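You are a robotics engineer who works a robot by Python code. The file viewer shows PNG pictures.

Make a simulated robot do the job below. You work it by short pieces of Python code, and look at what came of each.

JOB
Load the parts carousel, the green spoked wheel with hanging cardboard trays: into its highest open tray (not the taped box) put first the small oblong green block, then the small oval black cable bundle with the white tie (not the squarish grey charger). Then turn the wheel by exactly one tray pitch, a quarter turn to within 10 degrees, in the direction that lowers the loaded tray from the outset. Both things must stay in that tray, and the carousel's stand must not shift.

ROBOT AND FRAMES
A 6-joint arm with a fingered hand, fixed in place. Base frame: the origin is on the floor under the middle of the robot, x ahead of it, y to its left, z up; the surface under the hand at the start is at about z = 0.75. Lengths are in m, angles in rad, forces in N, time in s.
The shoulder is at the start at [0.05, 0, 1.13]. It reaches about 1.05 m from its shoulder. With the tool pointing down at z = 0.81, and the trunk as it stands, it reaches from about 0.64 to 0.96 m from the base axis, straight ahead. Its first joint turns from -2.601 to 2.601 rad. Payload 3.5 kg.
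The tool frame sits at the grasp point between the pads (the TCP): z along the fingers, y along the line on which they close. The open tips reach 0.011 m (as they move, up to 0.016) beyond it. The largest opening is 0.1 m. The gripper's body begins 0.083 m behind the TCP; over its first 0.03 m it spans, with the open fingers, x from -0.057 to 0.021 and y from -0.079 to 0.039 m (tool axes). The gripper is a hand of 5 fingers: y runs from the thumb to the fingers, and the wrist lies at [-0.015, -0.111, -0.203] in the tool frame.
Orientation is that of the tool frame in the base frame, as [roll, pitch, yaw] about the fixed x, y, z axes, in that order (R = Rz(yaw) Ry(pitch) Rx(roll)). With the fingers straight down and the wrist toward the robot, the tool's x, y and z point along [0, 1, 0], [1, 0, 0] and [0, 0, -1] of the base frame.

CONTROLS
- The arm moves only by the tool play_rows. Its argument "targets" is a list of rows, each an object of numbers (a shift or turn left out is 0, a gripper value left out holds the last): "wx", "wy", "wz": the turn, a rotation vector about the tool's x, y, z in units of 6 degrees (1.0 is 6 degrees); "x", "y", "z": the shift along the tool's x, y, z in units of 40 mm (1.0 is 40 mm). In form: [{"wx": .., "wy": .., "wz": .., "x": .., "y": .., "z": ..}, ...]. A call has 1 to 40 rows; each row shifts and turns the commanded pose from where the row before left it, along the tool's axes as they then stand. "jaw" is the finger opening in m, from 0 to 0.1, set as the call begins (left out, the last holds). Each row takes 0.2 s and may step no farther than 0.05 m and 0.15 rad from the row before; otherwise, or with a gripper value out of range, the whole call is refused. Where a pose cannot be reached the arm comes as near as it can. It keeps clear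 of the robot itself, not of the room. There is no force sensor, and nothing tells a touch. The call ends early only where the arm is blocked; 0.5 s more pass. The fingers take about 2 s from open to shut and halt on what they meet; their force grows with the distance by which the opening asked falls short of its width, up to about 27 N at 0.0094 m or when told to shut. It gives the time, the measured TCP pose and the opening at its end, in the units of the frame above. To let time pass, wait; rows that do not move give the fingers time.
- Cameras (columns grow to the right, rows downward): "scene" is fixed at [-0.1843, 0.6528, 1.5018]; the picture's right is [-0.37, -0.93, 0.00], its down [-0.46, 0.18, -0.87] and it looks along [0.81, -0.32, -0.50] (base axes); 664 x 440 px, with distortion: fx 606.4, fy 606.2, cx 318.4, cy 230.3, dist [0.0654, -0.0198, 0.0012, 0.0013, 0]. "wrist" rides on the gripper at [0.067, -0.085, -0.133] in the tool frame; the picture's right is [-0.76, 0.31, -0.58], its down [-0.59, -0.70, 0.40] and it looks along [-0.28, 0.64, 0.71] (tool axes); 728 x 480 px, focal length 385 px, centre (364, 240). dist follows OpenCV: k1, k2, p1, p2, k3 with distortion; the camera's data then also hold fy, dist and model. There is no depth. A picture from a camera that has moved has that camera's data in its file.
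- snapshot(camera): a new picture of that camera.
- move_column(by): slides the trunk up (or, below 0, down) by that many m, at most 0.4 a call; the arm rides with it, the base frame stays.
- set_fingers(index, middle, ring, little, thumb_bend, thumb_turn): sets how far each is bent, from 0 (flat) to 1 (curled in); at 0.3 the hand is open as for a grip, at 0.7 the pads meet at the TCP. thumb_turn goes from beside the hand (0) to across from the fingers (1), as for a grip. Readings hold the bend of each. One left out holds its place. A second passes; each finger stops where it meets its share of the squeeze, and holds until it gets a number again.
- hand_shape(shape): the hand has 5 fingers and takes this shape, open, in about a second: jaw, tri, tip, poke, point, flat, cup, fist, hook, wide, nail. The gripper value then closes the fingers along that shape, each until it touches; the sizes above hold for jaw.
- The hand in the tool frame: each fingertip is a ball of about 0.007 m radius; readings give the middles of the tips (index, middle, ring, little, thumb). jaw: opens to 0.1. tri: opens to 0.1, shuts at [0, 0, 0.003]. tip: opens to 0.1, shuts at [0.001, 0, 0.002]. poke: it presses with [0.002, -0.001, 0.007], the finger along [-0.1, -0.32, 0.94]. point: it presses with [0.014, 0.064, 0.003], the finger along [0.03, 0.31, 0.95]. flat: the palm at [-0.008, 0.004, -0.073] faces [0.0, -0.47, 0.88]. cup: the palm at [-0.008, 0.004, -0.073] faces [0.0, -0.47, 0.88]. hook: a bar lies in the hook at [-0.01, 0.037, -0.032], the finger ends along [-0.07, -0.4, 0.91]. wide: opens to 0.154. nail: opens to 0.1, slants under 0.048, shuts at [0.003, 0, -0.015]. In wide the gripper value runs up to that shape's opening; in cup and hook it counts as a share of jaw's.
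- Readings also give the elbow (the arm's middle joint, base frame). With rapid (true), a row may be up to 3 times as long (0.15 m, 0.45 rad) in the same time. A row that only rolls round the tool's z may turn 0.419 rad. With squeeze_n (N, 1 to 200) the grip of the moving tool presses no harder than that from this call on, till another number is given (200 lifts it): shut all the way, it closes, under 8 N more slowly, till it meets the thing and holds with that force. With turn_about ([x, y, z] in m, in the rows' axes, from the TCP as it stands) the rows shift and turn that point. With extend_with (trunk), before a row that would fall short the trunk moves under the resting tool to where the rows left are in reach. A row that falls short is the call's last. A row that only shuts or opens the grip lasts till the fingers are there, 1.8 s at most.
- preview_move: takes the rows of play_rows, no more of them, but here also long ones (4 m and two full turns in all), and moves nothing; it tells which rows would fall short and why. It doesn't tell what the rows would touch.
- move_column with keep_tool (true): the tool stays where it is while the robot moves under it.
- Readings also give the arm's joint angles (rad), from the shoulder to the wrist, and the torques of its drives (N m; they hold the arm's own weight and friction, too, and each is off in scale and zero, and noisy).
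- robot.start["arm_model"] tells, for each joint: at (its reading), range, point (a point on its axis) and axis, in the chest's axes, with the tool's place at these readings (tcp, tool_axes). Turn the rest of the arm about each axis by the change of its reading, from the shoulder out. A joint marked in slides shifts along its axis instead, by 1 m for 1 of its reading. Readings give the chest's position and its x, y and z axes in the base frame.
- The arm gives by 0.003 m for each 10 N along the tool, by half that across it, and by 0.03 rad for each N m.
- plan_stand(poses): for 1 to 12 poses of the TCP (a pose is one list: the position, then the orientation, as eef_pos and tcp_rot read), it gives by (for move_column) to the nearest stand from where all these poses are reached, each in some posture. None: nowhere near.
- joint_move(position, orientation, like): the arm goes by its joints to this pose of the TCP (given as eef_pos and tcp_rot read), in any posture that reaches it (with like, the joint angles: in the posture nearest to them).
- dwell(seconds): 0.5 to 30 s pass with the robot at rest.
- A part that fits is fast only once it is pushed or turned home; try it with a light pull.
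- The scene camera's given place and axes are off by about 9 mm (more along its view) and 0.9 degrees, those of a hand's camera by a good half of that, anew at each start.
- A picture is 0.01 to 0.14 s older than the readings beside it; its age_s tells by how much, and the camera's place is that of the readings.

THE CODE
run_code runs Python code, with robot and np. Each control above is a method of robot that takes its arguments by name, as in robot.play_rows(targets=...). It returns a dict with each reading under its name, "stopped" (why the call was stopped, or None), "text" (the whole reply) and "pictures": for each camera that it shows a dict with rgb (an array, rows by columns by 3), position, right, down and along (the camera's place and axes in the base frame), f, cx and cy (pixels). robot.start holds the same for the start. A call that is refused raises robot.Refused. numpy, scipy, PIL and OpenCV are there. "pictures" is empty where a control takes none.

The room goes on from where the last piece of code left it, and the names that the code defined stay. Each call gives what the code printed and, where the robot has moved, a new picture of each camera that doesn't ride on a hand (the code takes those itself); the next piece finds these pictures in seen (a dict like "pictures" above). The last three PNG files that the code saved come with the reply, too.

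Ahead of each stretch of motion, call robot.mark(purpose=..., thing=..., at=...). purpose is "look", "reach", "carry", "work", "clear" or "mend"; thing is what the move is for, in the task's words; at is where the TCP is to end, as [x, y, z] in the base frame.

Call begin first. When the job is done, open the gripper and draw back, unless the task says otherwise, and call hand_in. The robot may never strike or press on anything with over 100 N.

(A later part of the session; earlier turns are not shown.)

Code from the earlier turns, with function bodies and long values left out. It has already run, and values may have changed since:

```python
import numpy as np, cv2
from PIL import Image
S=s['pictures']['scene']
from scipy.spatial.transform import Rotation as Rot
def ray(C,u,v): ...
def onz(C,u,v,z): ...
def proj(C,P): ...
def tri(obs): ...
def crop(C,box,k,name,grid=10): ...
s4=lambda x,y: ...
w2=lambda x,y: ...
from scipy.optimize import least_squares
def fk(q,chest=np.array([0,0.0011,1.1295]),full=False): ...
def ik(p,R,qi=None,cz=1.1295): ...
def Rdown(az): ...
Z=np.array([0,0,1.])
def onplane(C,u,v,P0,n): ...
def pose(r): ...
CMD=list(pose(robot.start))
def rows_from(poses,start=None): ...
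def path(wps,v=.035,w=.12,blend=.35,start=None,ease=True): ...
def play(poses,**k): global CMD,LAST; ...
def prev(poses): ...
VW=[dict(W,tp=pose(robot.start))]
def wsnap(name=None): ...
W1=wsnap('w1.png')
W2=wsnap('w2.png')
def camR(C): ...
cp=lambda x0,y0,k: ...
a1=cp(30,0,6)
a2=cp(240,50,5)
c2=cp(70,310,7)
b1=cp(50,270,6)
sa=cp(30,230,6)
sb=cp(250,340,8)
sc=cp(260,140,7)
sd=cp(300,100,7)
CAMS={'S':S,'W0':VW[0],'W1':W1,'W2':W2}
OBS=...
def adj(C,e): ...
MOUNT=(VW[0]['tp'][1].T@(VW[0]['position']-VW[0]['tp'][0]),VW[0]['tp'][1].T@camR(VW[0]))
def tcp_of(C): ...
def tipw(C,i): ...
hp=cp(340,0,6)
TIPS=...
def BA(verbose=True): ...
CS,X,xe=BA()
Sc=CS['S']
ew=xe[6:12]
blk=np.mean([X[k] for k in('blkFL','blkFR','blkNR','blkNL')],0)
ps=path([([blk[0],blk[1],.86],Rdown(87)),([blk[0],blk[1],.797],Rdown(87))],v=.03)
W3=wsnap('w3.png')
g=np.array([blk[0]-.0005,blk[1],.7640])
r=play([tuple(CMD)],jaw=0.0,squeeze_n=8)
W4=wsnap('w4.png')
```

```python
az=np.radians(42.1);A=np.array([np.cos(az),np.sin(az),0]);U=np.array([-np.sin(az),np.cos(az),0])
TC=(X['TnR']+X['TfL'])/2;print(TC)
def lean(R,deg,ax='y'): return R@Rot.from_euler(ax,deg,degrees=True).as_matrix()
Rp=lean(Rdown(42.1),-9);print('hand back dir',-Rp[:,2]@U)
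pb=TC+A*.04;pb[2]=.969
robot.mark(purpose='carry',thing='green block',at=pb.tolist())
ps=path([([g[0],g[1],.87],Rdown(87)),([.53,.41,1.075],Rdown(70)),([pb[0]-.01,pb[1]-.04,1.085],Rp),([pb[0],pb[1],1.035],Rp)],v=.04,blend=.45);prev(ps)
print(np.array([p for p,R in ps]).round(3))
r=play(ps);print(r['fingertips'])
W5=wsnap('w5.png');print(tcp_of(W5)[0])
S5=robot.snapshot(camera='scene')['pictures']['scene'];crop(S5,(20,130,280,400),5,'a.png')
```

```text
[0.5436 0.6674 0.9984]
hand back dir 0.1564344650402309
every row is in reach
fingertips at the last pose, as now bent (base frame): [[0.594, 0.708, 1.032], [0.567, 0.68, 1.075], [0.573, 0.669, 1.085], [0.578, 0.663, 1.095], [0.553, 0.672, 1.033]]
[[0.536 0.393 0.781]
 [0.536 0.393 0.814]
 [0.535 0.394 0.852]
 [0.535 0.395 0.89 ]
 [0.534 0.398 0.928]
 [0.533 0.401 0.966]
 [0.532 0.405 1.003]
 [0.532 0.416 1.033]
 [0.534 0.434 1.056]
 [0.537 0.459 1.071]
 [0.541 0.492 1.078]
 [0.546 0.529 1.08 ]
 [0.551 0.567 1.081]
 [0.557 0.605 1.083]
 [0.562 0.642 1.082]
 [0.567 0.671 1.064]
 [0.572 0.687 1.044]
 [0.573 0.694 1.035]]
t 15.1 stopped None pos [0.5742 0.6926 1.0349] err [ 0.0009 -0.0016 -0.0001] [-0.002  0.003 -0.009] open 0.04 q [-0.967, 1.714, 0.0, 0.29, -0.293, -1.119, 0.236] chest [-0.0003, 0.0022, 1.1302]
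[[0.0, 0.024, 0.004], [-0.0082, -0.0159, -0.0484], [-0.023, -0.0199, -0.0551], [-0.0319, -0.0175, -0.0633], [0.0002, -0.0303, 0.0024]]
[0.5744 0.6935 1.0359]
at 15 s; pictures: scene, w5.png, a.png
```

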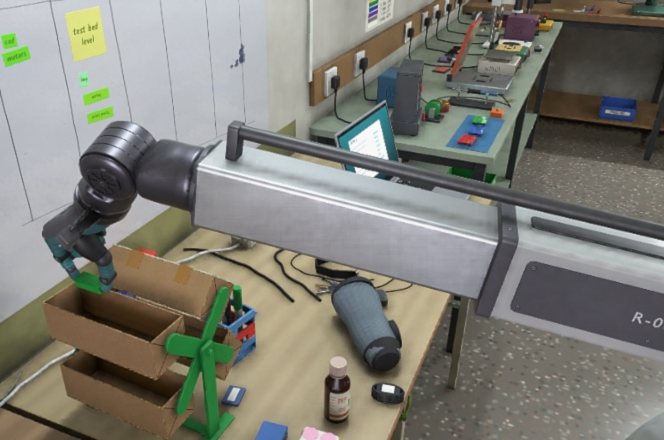

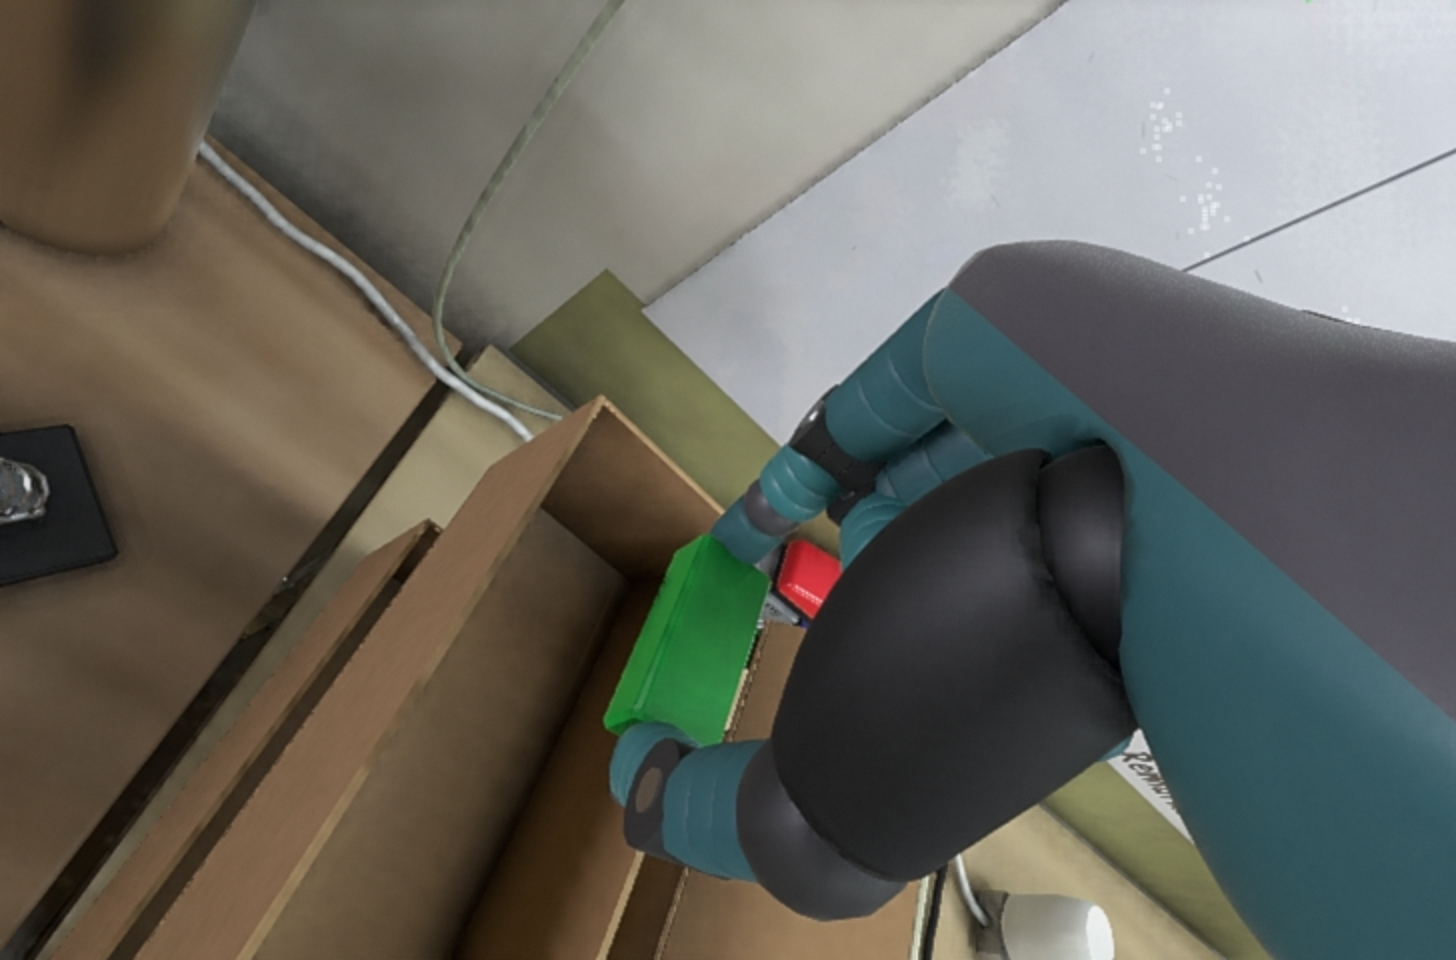

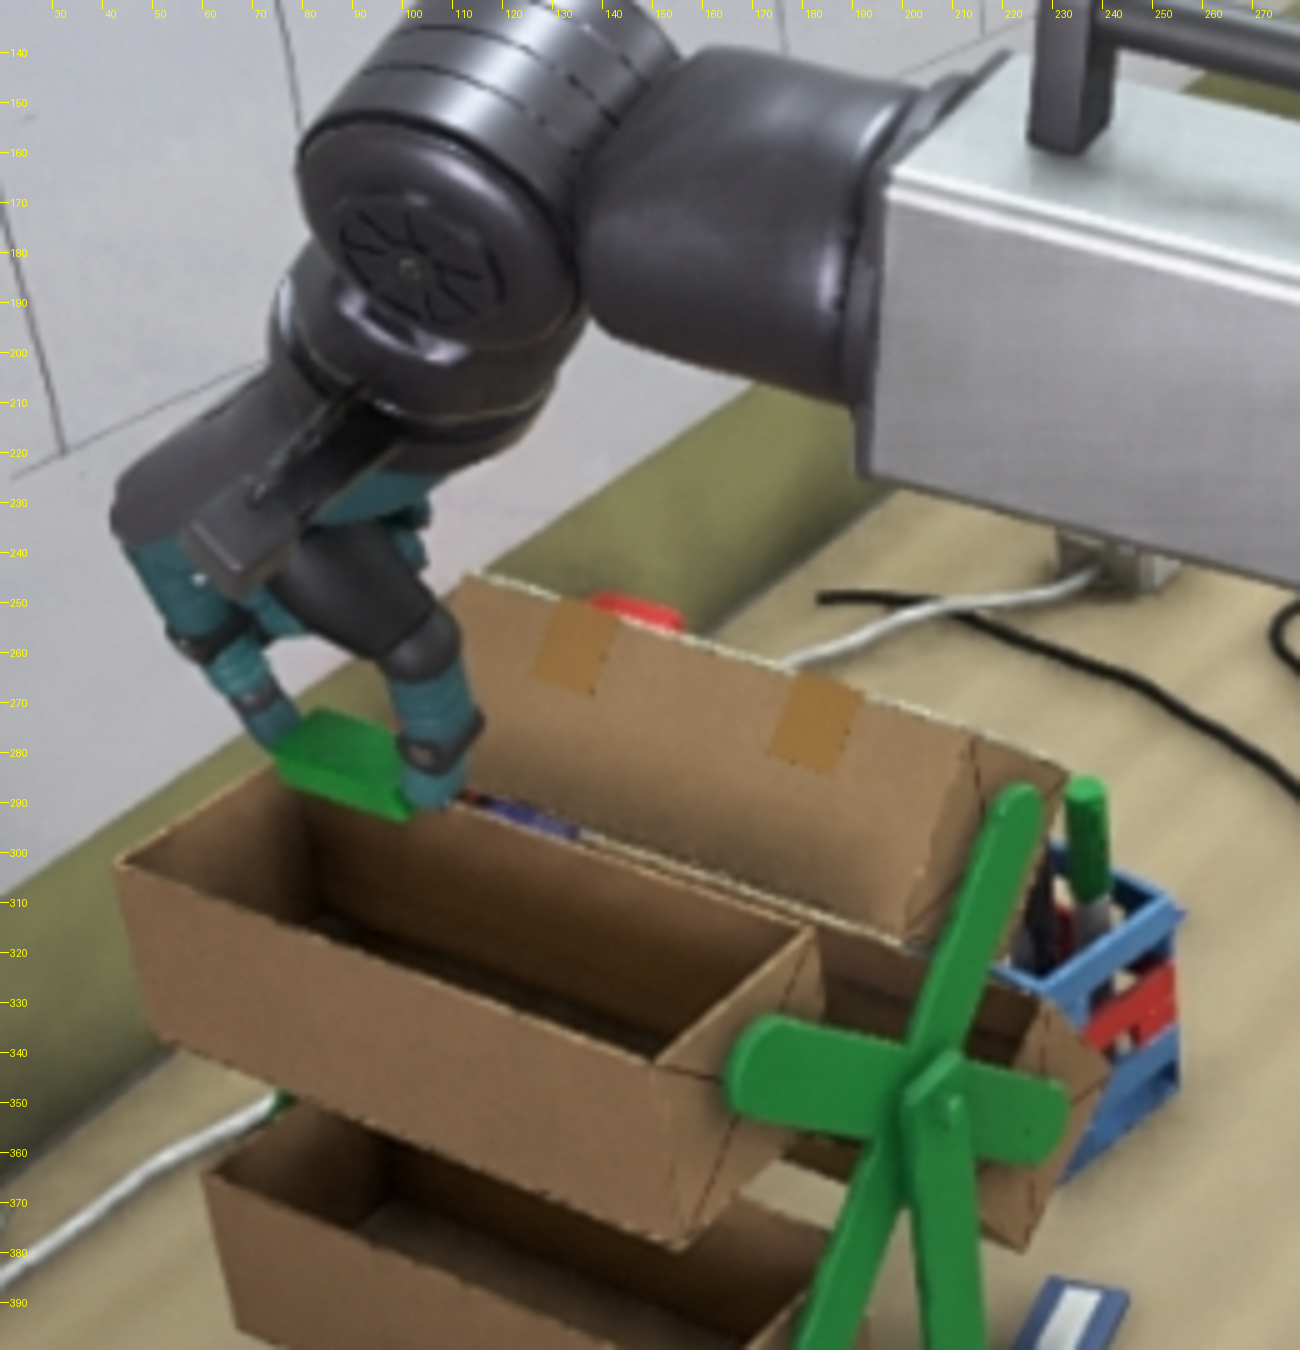

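```python
C=adj(W5,ew);print(proj(C,[X['TfL'],X['TfR'],X['TnR']])*2+1)
def auz(P): d=np.array(P)-TC;return np.array([d@A,d@U,P[2]])
for p in [(603,397),(245,958),(600,958),(640,858),(725,510)]: print('rim',p,auz(onz(C,*w2(*p),.998)))
for p in [(540,506),(628,578),(455,958)]: print('floor',p,auz(onplane(C,*w2(*p),TC+A*.092,A)),auz(onz(C,*w2(*p),.94)))
print('brown thing',onz(C,*w2(100,240),.75),auz(onz(C,*w2(100,240),.75)))
```

```text
[[ 597.9776  406.3386]
 [ 753.8684  553.5385]
 [ 385.297  1554.3312]]
rim (603, 397) [0.0975 0.0324 0.998 ]
rim (245, 958) [-0.0391  0.0322  0.998 ]
rim (600, 958) [-0.0164 -0.0313  0.998 ]
rim (640, 858) [ 0.0042 -0.0319  0.998 ]
rim (725, 510) [ 0.098  -0.0168  0.998 ]
floor (540, 506) [0.092  0.0152 0.9455] [0.0955 0.0136 0.94  ]
floor (628, 578) [ 0.092  -0.0238  0.9459] [ 0.0957 -0.0267  0.94  ]
floor (455, 958) [ 0.092  -0.7774 -0.5311] [-0.0227 -0.0304  0.94  ]
brown thing [0.5401 0.9336 0.75  ] [0.1759 0.1999 0.75  ]
at 15 s; pictures: none, as the robot has not moved
```

```python
pb=TC+A*.034+U*.002;pb[2]=.967
r=play(path([(pb,Rp)],v=.025))
W6=wsnap('w6.png')
robot.mark(purpose='clear',thing='green block',at=(pb+Z*.1).tolist())
r=play([tuple(CMD)],jaw=.056);print(r['fingertips'])
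W7=wsnap('w7.png')
S7=robot.snapshot(camera='scene')['pictures']['scene'];crop(S7,(20,170,280,440),5,'a.png')
```

```text
t 16.6 stopped None pos [0.571  0.6886 0.9684] err [ 0.0035 -0.003   0.0014] [-0.     0.002 -0.009] open 0.04 q [-0.97, 1.627, 0.0, 0.279, -0.309, -1.037, 0.267] chest [-0.0003, 0.0022, 1.1302]
t 18.1 stopped None pos [0.571  0.6886 0.9686] err [ 0.0035 -0.003   0.0016] [-0.     0.005 -0.009] open 0.0585 q [-0.97, 1.627, 0.0, 0.279, -0.309, -1.037, 0.267] chest [-0.0003, 0.0022, 1.1302]
[[-0.0001, 0.0349, 0.0038], [-0.0077, -0.014, -0.0379], [-0.0218, -0.018, -0.044], [-0.0331, -0.0177, -0.0528], [-0.0002, -0.0374, 0.0035]]
at 18 s; pictures: scene, w6.png, w7.png, a.png
```

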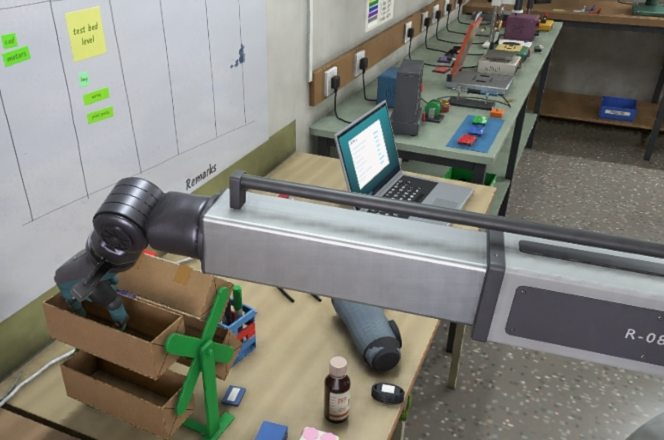

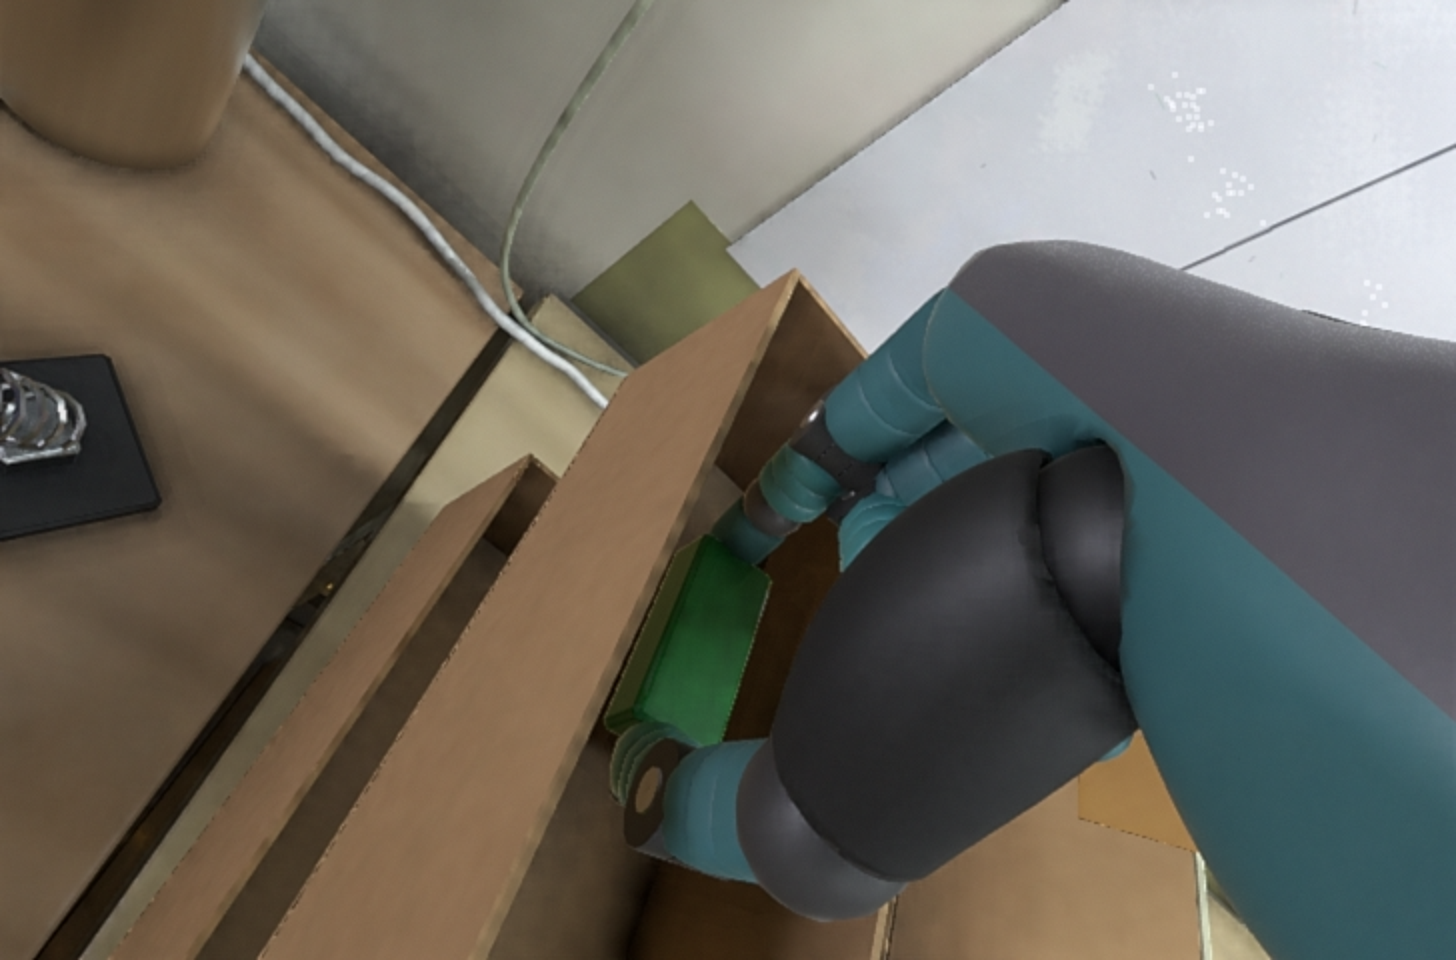

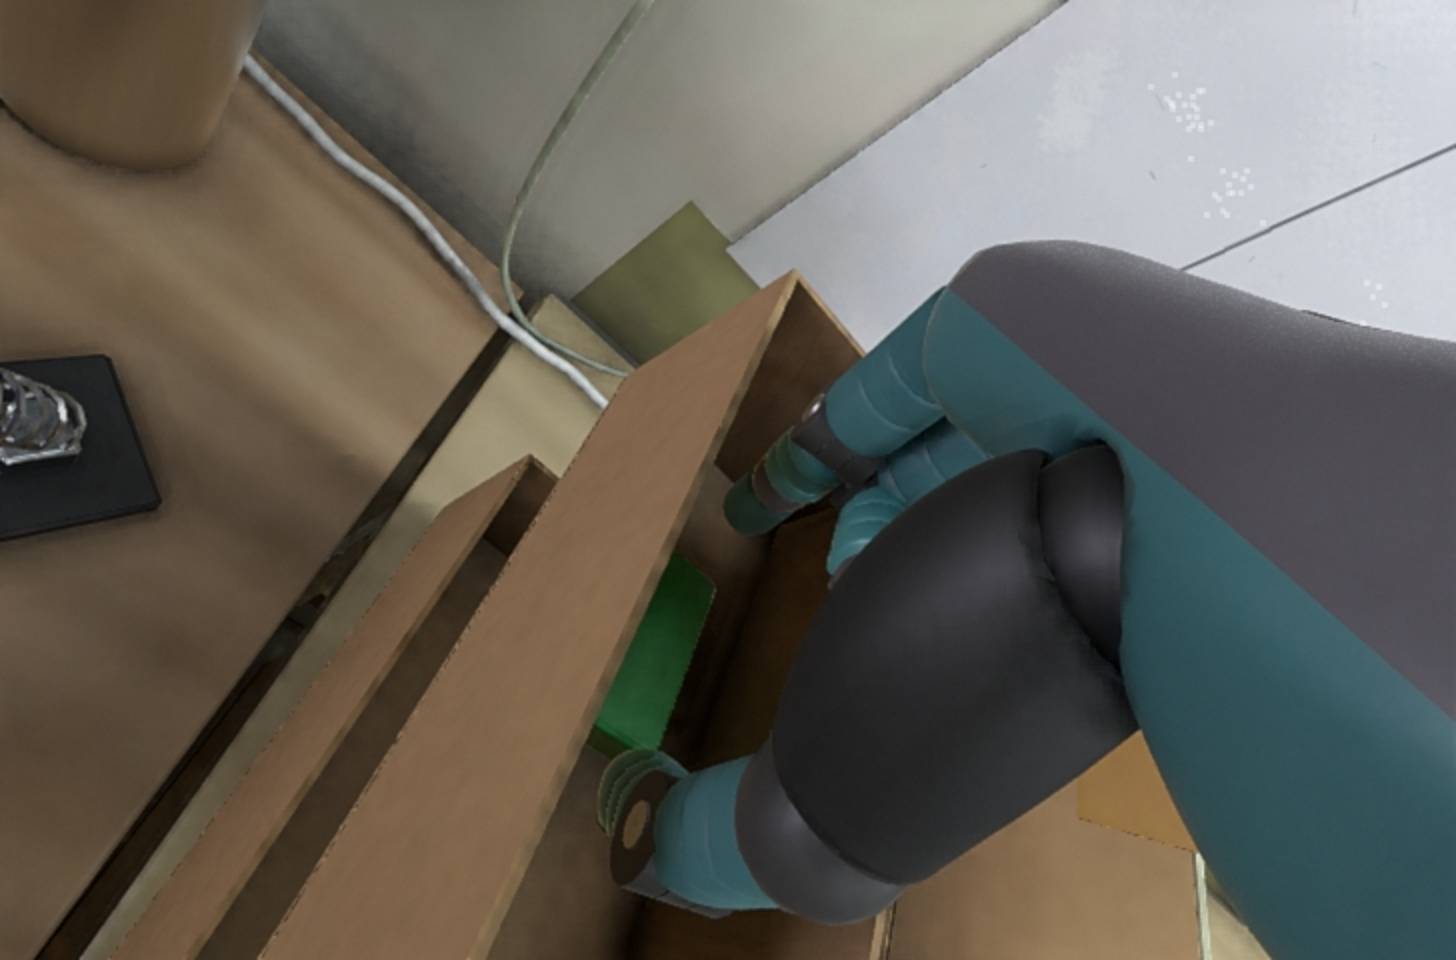

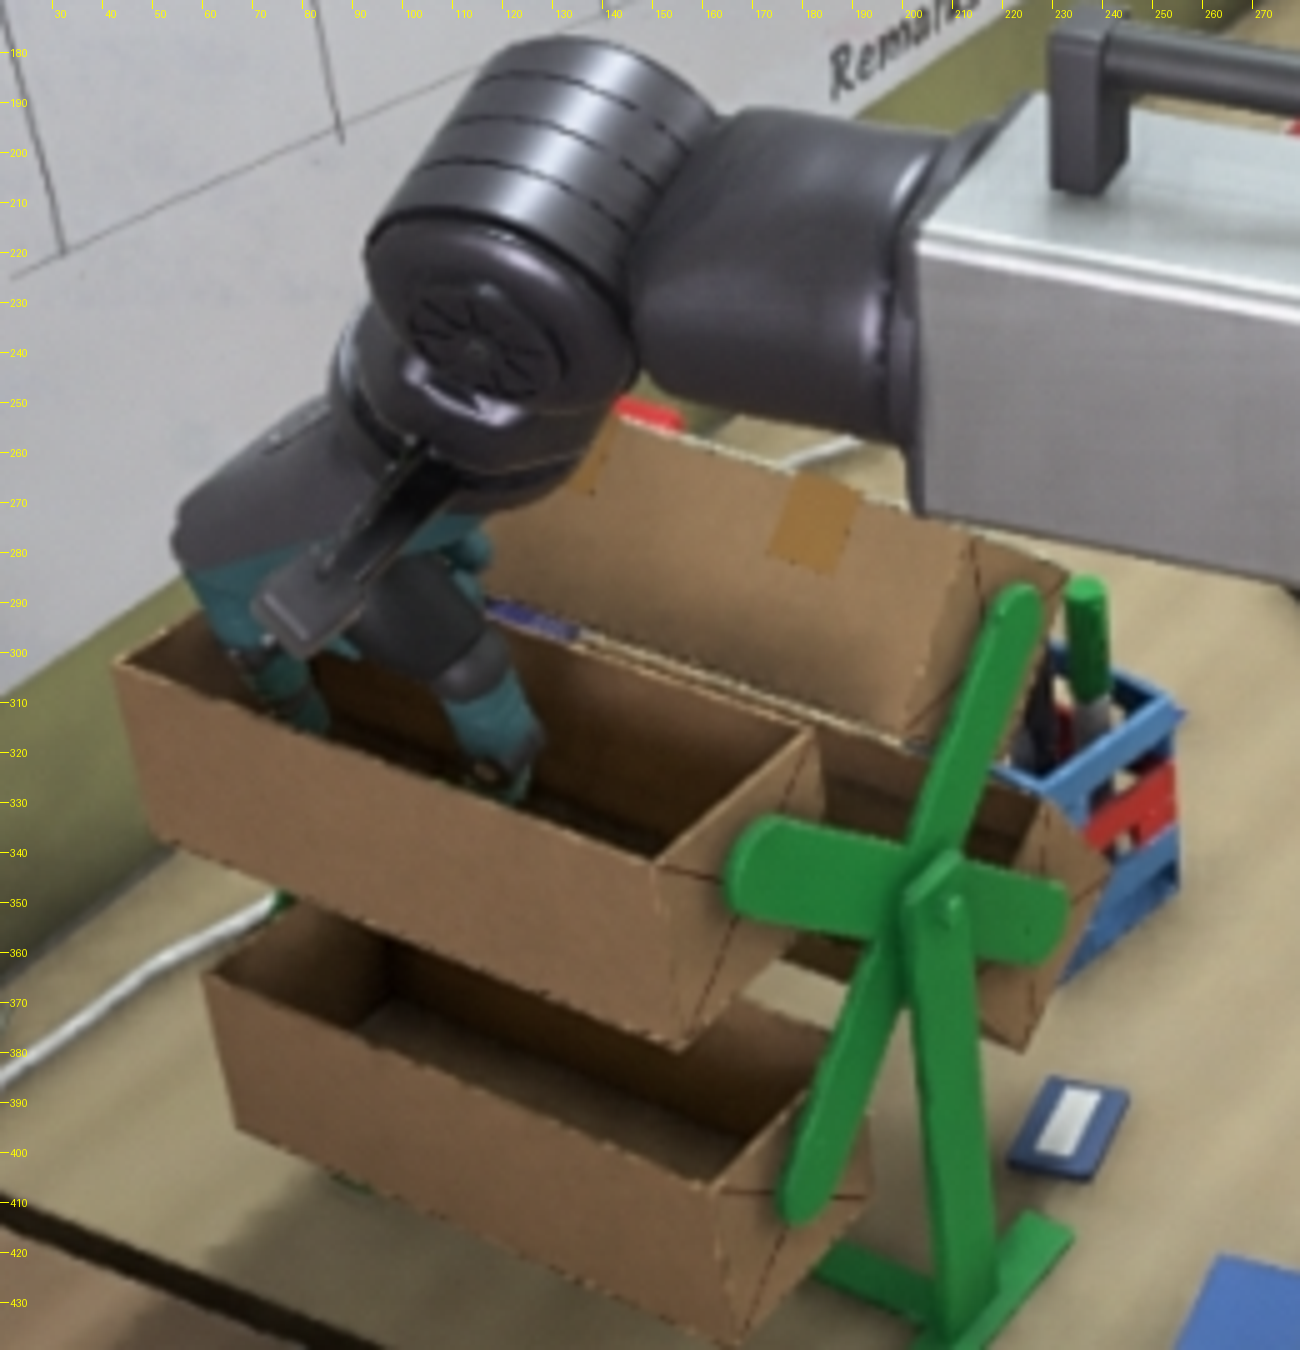

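```python
def ortho(C,z,c=(.49,.27),half=.11,n=700):
    xs=np.linspace(c[0]+half,c[0]-half,n);ys=np.linspace(c[1]+half,c[1]-half,n)
    G=np.stack([np.repeat(xs,n),np.tile(ys,n),np.full(n*n,z)],1)
    uv=proj(C,G).reshape(n,n,2).astype(np.float32)
    im=cv2.remap(C['rgb'],uv[...,0],uv[...,1],cv2.INTER_CUBIC).copy()
    for v in np.arange(np.ceil((c[0]-half)/.02)*.02,c[0]+half,.02):
        i=int(round((c[0]+half-v)/(2*half)*(n-1)));cv2.line(im,(0,i),(n,i),(255,255,0),1) if 0 else cv2.line(im,(0,i),(12,i),(255,255,0),1);cv2.putText(im,'%.2f'%v,(14,i+4),0,.4,(255,0,0))
    for v in np.arange(np.ceil((c[1]-half)/.02)*.02,c[1]+half,.02):
        i=int(round((c[1]+half-v)/(2*half)*(n-1)));cv2.line(im,(i,0),(i,12),(255,255,0),1);cv2.putText(im,'%.2f'%v,(i-14,24),0,.4,(255,0,0))
    return im
Image.fromarray(np.hstack([ortho(CS[k],.772,n=600) for k in('S','W0','W1')])).save('a.png')
crop(VW[0],(40,380,220,480),7,'b.png')
```

```text
at 18 s; pictures: a.png, b.png
```

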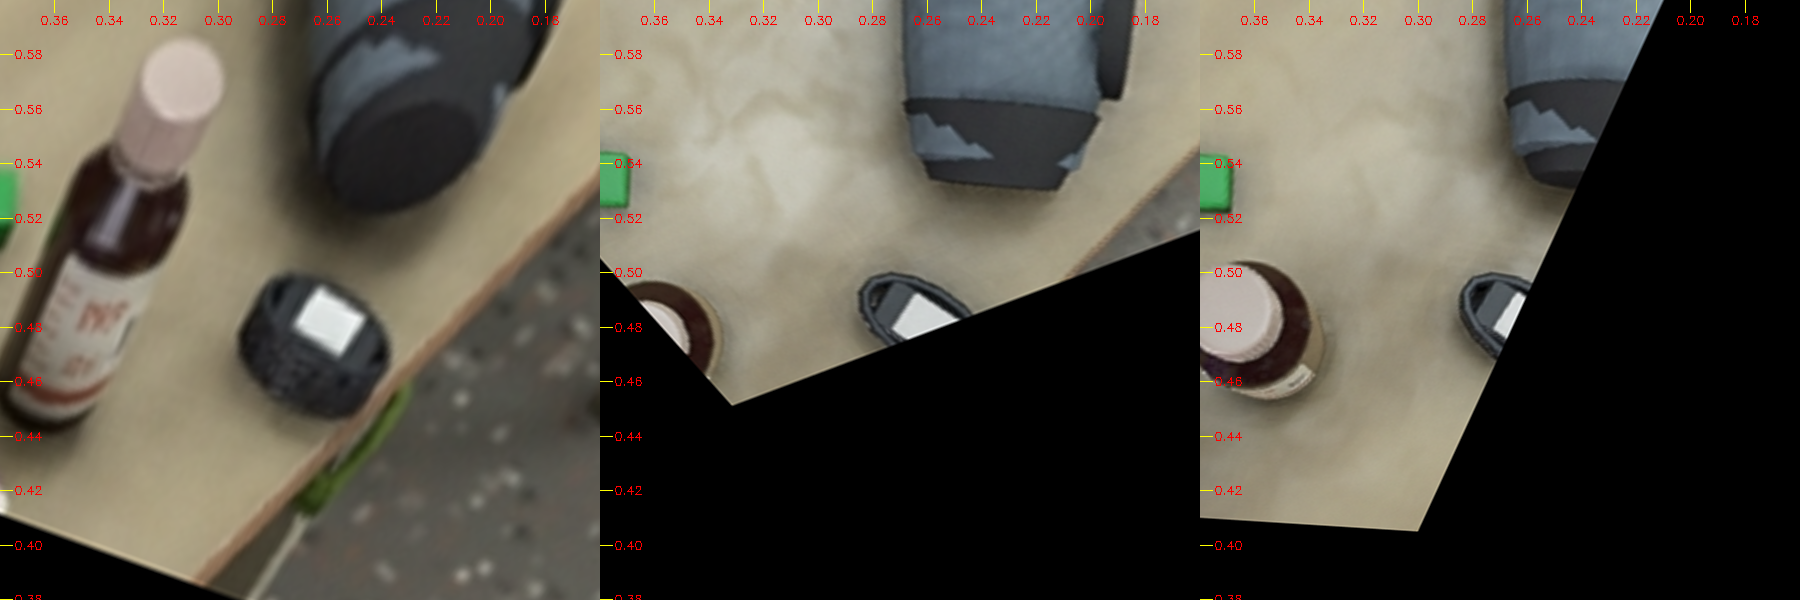

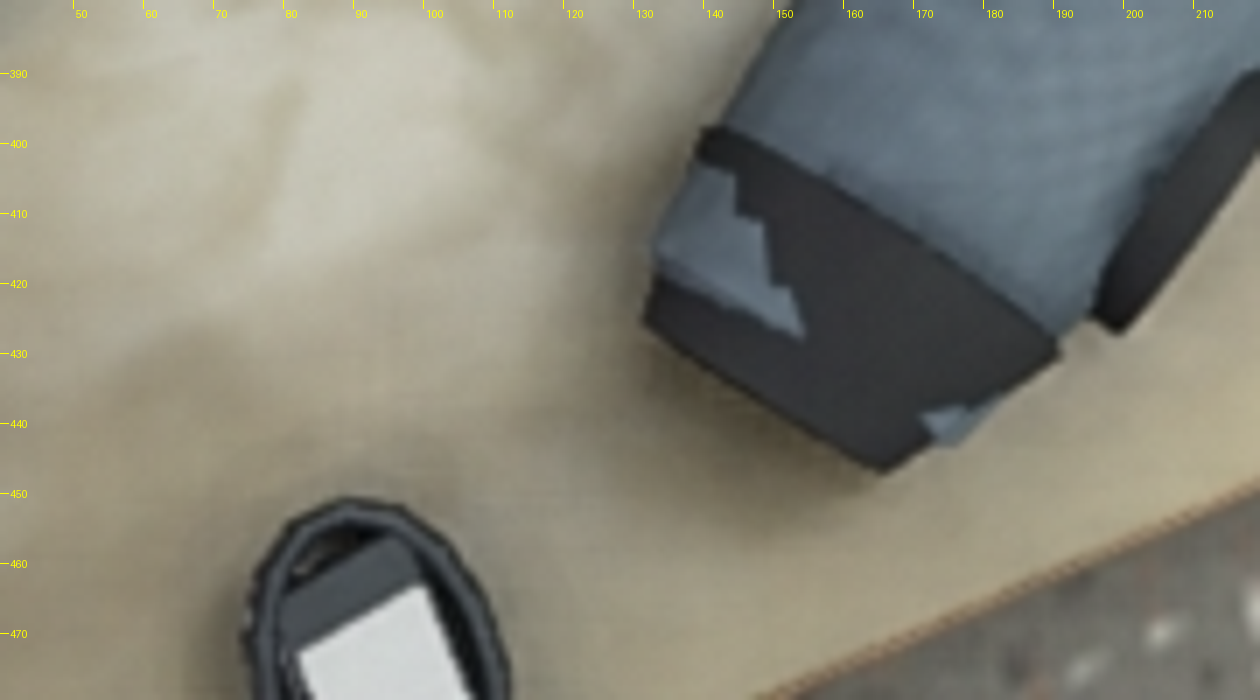

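```python
def intool(Cs,tp):
    p,R=tp;D=dict(Cs);D['position']=R.T@(Cs['position']-p)
    for k in('right','down','along'):D[k]=R.T@Cs[k]
    return D
T0,T1,T2,T5=[intool(Sc,tcp_of(C)) for C in(VW[0],W1,W2,W5)]
s5=cp(20,130,5)
print('cam body centre',tri([(T0,*hp(260,262)),(T1,*sd(757,365)),(T2,*sc(938,582)),(T5,*s5(242,532))]))
print('cam low corner',tri([(T1,*sd(722,448)),(T2,*sc(925,658)),(T5,*s5(238,597))]))
print('idx PIP',tri([(T1,*sd(180,682)),(T2,*sc(212,1027))]),'idx DIP',tri([(T1,*sd(180,762)),(T2,*sc(180,1100))]),'th IP',tri([(T1,*sd(588,832)),(T2,*sc(596,1006))]))
print('tumbler end',tri([(Sc,*sb(1092,175)),(CS['W0'],*cp(40,380,7)(762,398))]))
bc=np.array([.482,.2605,.7655]);Rb=lean(Rdown(-35),4)
print('lean dir',-Rb[:,2]@Rdown(-35)[:,0])
for z in (.7655,.8,.85,.88,.95): print(z,*ik(np.array([bc[0],bc[1],z]),Rb,cz=1.2145),*ik(np.array([bc[0],bc[1],z]),Rdown(-35),cz=1.2145))
```

```text
cam body centre (array([ 0.0685, -0.0953, -0.1498]), [0.0014, 0.0008, 0.0003, 0.0019])
cam low corner (array([ 0.0715, -0.0921, -0.1344]), [0.0015, 0.0009, 0.0012])
idx PIP (array([ 0.0128,  0.0356, -0.0346]), [0.0001, 0.0001]) idx DIP (array([ 0.0021,  0.0396, -0.0097]), [0.0004, 0.0004]) th IP (array([ 0.0078, -0.0534, -0.0182]), [0.0001, 0.0001])
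tumbler end (array([0.5316, 0.238 , 0.7829]), [0.0005, 0.0005])
lean dir -0.0697564737441253
0.7655 [-0.7487  1.0591  0.      0.0264 -0.762  -0.992   1.7927] 1.697765560232639e-10 [-0.7552  1.0748  0.      0.0377 -0.7423 -1.0621  1.7365] 4.5899421602377206e-12
0.8 [-0.7488  1.1205  0.      0.0104 -0.736  -1.0371  1.7435] 2.0907494938866053e-13 [-0.7553  1.1352  0.      0.0222 -0.721  -1.1071  1.6909] 1.9322119933988093e-08
0.85 [-0.752   1.2211  0.      0.     -0.6984 -1.1377  1.6669] 0.0064881270051992904 [-0.7554  1.2292  0.      0.0033 -0.6931 -1.1787  1.6239] 3.585542440516395e-10
0.88 [-0.7544  1.2863  0.      0.     -0.6782 -1.2131  1.6193] 0.012985544448409155 [-0.757   1.2913  0.      0.     -0.6771 -1.2424  1.5806] 0.0040577589781325635
0.95 [-0.7554  1.4395  0.      0.     -0.6442 -1.3718  1.5143] 0.022749484496024538 [-0.7588  1.4413  0.      0.     -0.6494 -1.3973  1.4802] 0.013605998170525933
at 18 s; pictures: none, as the robot has not moved
```

```python
r=robot.move_column(by=.08);print(r['text']);LAST=r
CMD=[CMD[0]+Z*.08,CMD[1]]
W8=wsnap('w8.png')
Rb=Rdown(-35)
robot.mark(purpose='reach',thing='black cable bundle',at=bc.tolist())
ps=path([([.555,.62,1.095],Rdown(30)),([.515,.34,1.06],Rdown(-25)),([.486,.2635,.85],Rb)],v=.045,blend=.45);prev(ps)
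print(np.array([p for p,R in ps]).round(3))
r=play(ps,jaw=.05);print(r['fingertips'])
W9=wsnap('w9.png');print(tcp_of(W9)[0])
```

```text
time_s: 19.7
eef_pos: [0.5696, 0.6907, 1.047]
tcp_rot: [-3.138, 0.156, 2.297]
opening: 0.0585
shape: tip
bend: [0.46, 0.91, 0.93, 0.96, 0.47, 1.0]
fingertips: [[-0.0001, 0.0349, 0.0038], [-0.0087, -0.0115, -0.0321], [-0.0229, -0.0175, -0.0418], [-0.0331, -0.0155, -0.0495], [-0.0002, -0.0374, 0.0035]]
joint angles: [-0.97, 1.623, 0.0, 0.279, -0.309, -1.035, 0.269]
joint torques: [2.11, 22.57, -0.73, 0.64, -0.1, 0.6, 0.03]
elbow: [0.421, 0.5457, 1.2473]
trunk travel left (down, up): [-0.705, 0.005]
chest position: [-0.0011, 0.0019, 1.2119]
chest axes: [[1.0, 0.0, 0.0009], [0.0, 1.0, -0.0022], [-0.0009, 0.0022, 1.0]]
every row is in reach
fingertips at the last pose, as now bent (base frame): [[0.516, 0.242, 0.846], [0.472, 0.262, 0.882], [0.46, 0.253, 0.891], [0.455, 0.245, 0.899], [0.457, 0.284, 0.847]]
[[0.565 0.678 1.056]
 [0.561 0.652 1.074]
 [0.555 0.621 1.088]
 [0.551 0.589 1.091]
 [0.546 0.556 1.087]
 [0.541 0.524 1.083]
 [0.537 0.491 1.079]
 [0.532 0.458 1.075]
 [0.527 0.426 1.071]
 [0.523 0.394 1.064]
 [0.518 0.367 1.051]
 [0.513 0.343 1.03 ]
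 [0.508 0.323 1.002]
 [0.502 0.306 0.967]
 [0.497 0.292 0.928]
 [0.491 0.278 0.889]
 [0.488 0.268 0.862]
 [0.486 0.264 0.85 ]]
t 23.8 stopped None pos [0.4866 0.2628 0.8501] err [ 0.0006 -0.0007  0.0001] [ 0.002 -0.002  0.   ] open 0.0541 q [-0.747, 1.239, 0.0, 0.007, -0.688, -1.18, 1.613] chest [-0.0012, 0.0024, 1.2109]
[[0.0001, 0.0321, 0.0036], [-0.0086, -0.0114, -0.0325], [-0.0241, -0.0169, -0.0412], [-0.0331, -0.0155, -0.0495], [-0.0001, -0.0323, 0.0028]]
[0.4884 0.2633 0.8496]
at 24 s; pictures: scene, w8.png, w9.png
```

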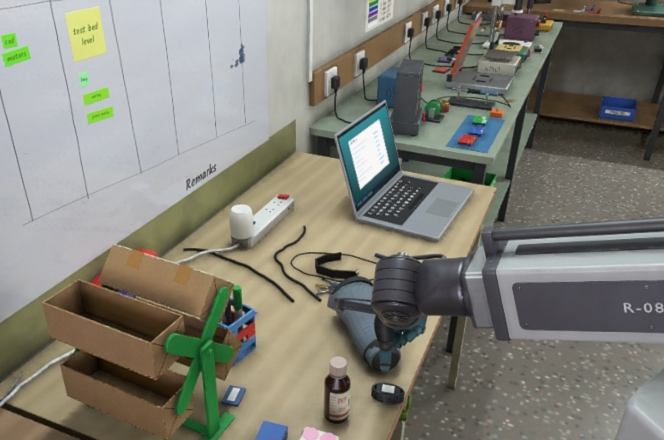

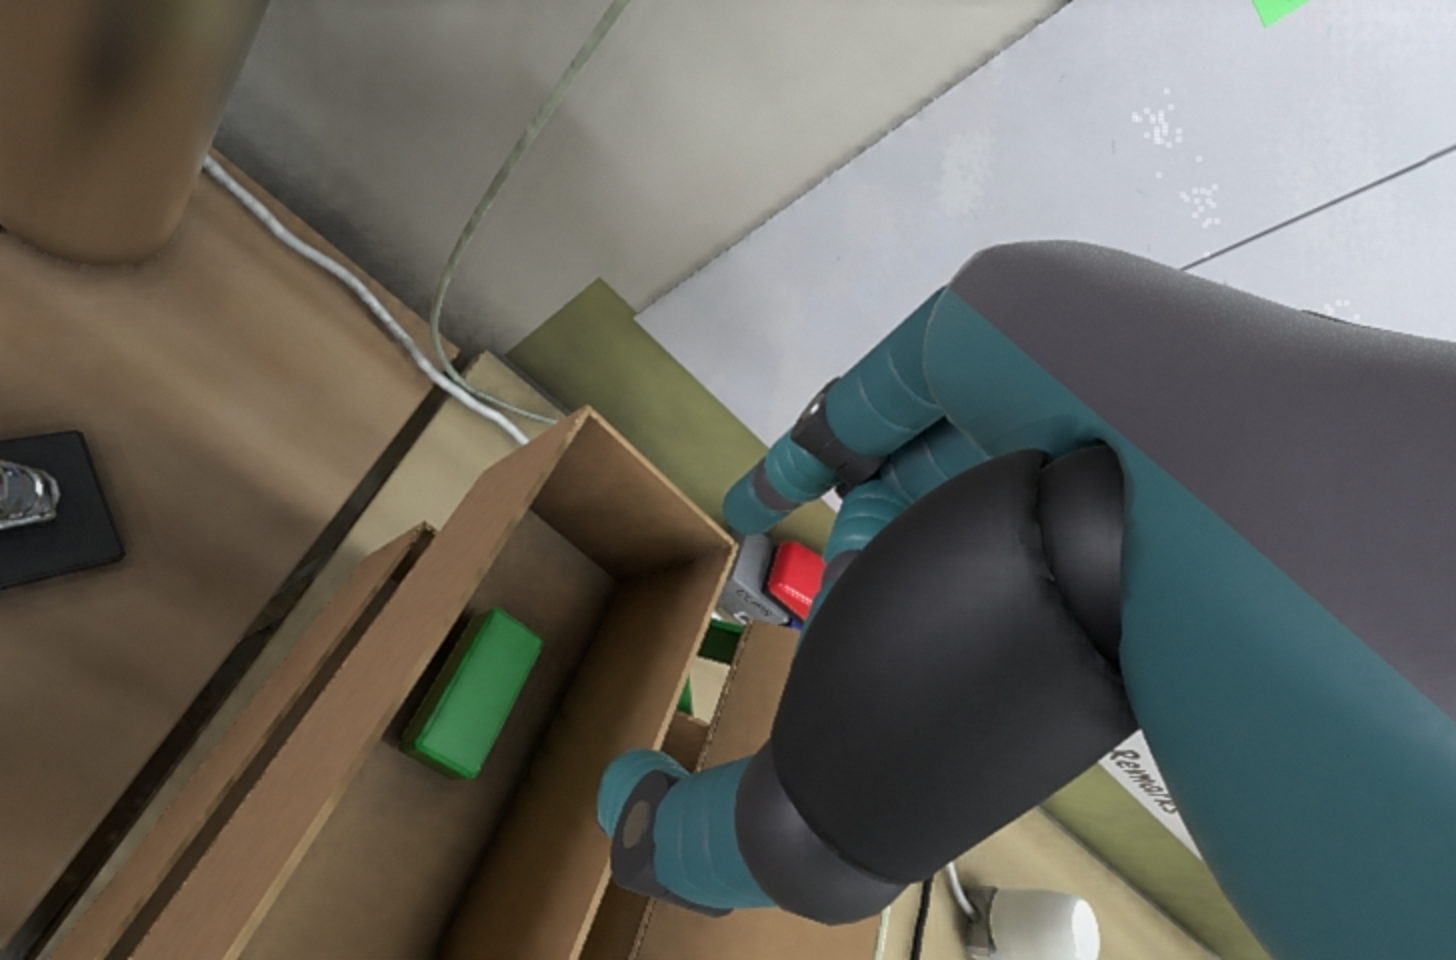

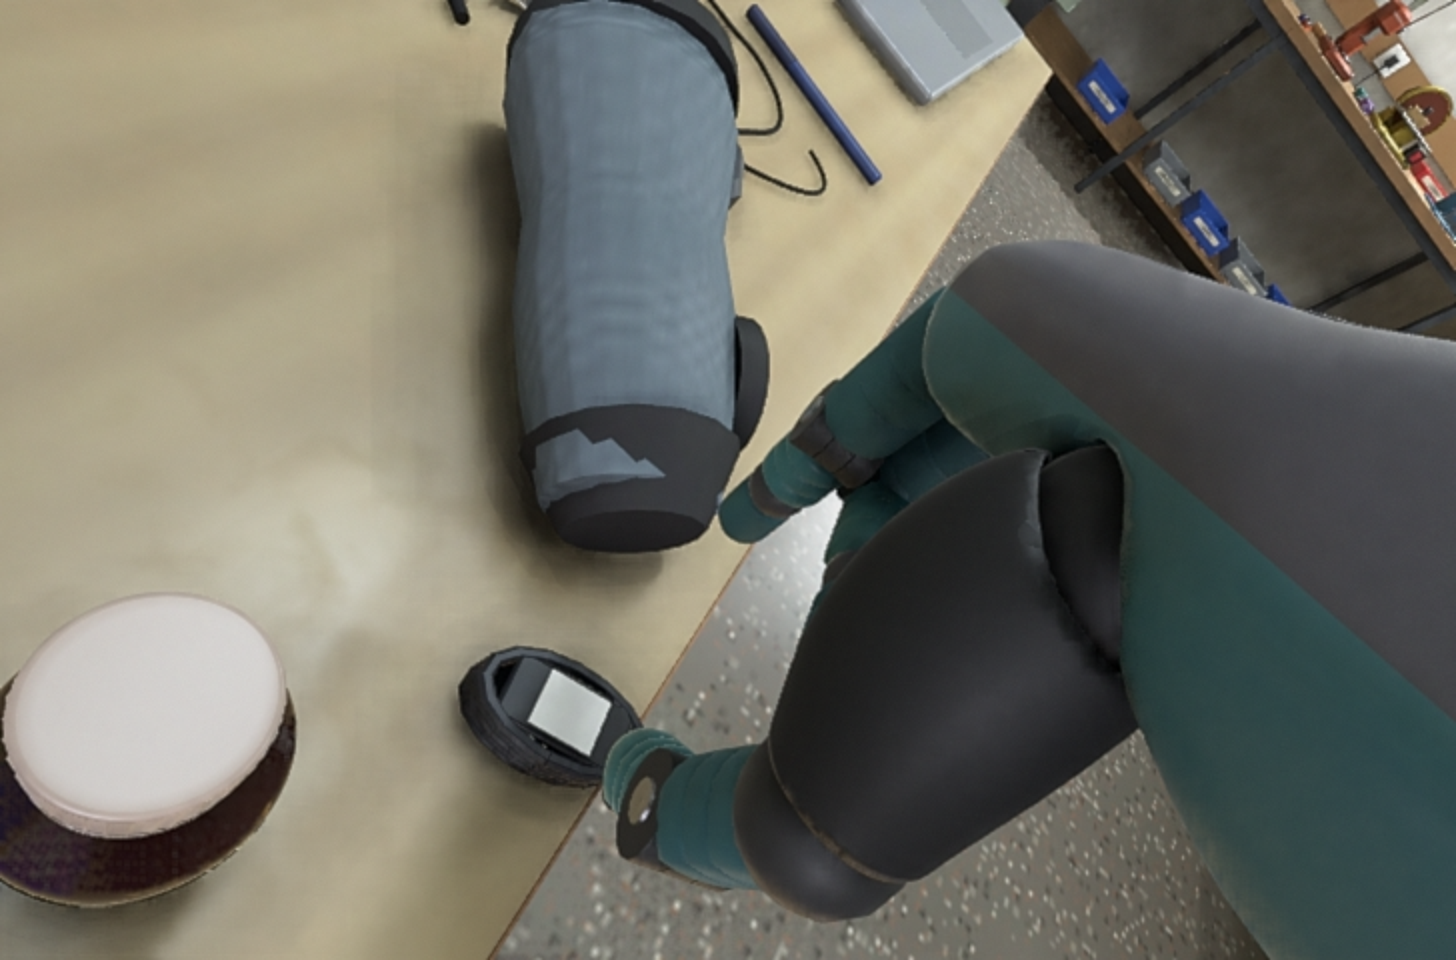

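```python
C9=adj(W9,ew)
b0=cp(40,380,7)
t=[tri([(C9,*w2(554,669)),(Sc,*sb(1064,352)),(CS['W0'],*b0(424,586)),(CS['W1'],*b1(551,1226))]),
tri([(C9,*w2(528,721)),(Sc,*sb(1053,414)),(CS['W0'],*b0(298,654)),(CS['W1'],*b1(431,1208))]),
tri([(C9,*w2(587,757)),(Sc,*sb(1152,428))]),tri([(C9,*w2(612,702)),(Sc,*sb(1160,366))])]
for a in t: print(a)
print(np.mean([a[0] for a in t],0))
tt=np.array([onz(C9,*w2(*p),np.mean([a[0][2] for a in t])) for p in[(554,669),(528,721),(587,757),(612,702)]]);print(tt,tt.mean(0));d=tt[0]+tt[1]-tt[2]-tt[3];print(np.degrees(np.arctan2(d[1],d[0])))
Image.fromarray(np.hstack([ortho(C9,.772,half=.06,n=720),ortho(Sc,.772,half=.06,n=720)])).save('a.png')
```

```text
(array([0.4933, 0.2641, 0.7742]), [0.0013, 0.0003, 0.0008, 0.0004])
(array([0.48  , 0.2727, 0.772 ]), [0.0016, 0.0003, 0.0007, 0.0007])
(array([0.4704, 0.2549, 0.7703]), [0.0006, 0.0006])
(array([0.4842, 0.246 , 0.7721]), [0.0006, 0.0006])
[0.482  0.2594 0.7722]
[[0.4949 0.2636 0.7722]
 [0.4816 0.2724 0.7722]
 [0.4703 0.2565 0.7722]
 [0.4842 0.2468 0.7722]] [0.4827 0.2598 0.7722]
56.119165722486244
at 24 s; pictures: a.png
```

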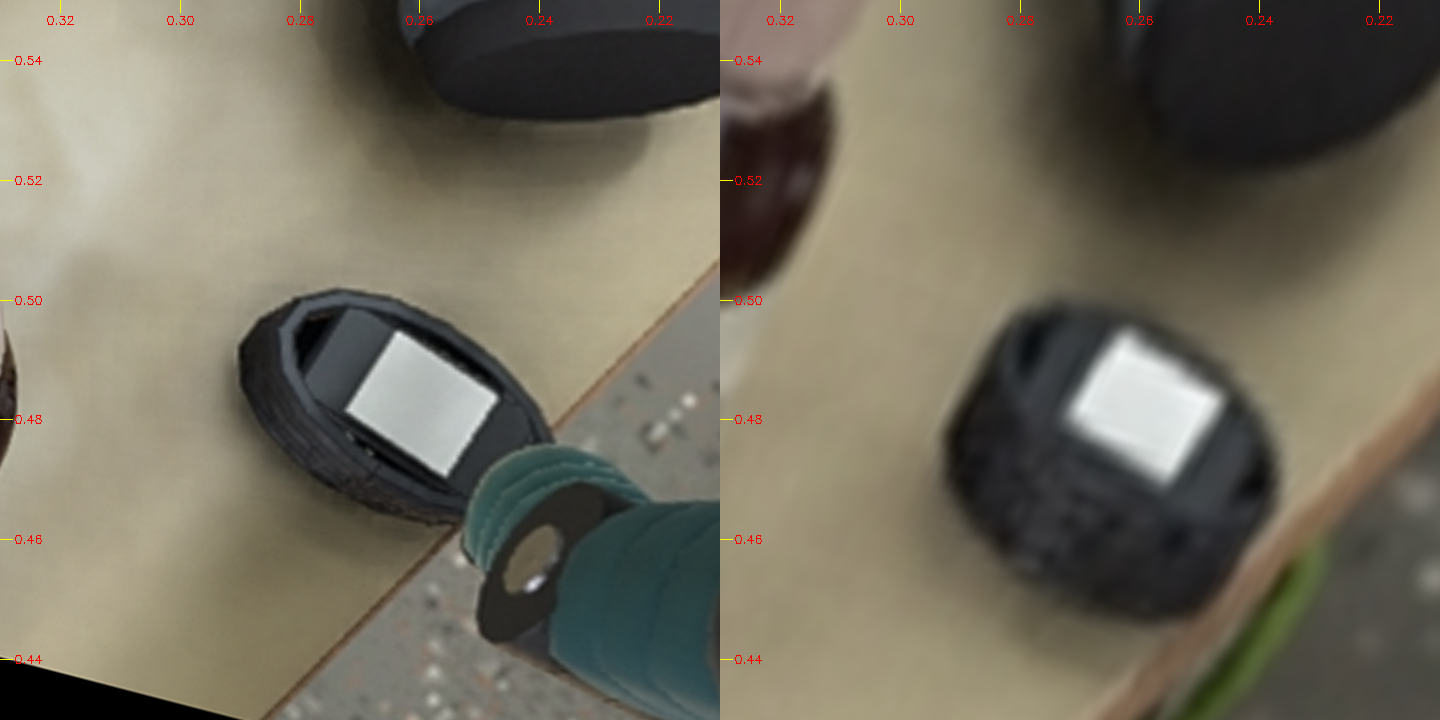

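```python
bc=np.array([.4820,.2600,.7655]);Rb=Rdown(-34.5)
r=play(path([([bc[0],bc[1],.81],Rb),(bc,Rb)],v=.025))
W10=wsnap('w10.png');print(tcp_of(W10)[0])
e=pose(r)[0]-bc
if np.linalg.norm(e)<.004:
    r=play([tuple(CMD)],jaw=0.0,squeeze_n=10);print(r['fingertips'],r['bend'])
    W11=wsnap('w11.png')
```

```text
t 25.5 stopped None pos [0.4826 0.259  0.7651] err [ 0.0006 -0.001  -0.0004] [ 0.002 -0.001 -0.003] open 0.0541 q [-0.747, 1.08, 0.0, 0.035, -0.742, -1.054, 1.723] chest [-0.0012, 0.0024, 1.2109]
[0.4842 0.2592 0.7659]
t 29.2 stopped None pos [0.4827 0.259  0.7653] err [ 0.0007 -0.001  -0.0002] [ 0.002 -0.001 -0.003] open 0.0288 q [-0.747, 1.08, 0.0, 0.035, -0.74, -1.056, 1.721] chest [-0.0012, 0.0024, 1.2109]
[[-0.0002, 0.0329, 0.0044], [-0.0077, -0.0121, -0.0335], [-0.0227, -0.017, -0.0433], [-0.0327, -0.0162, -0.0503], [0.001, -0.0079, 0.0034]] [0.48, 0.92, 0.95, 0.97, 0.71, 1.0]
at 29 s; pictures: scene, w10.png, w11.png
```

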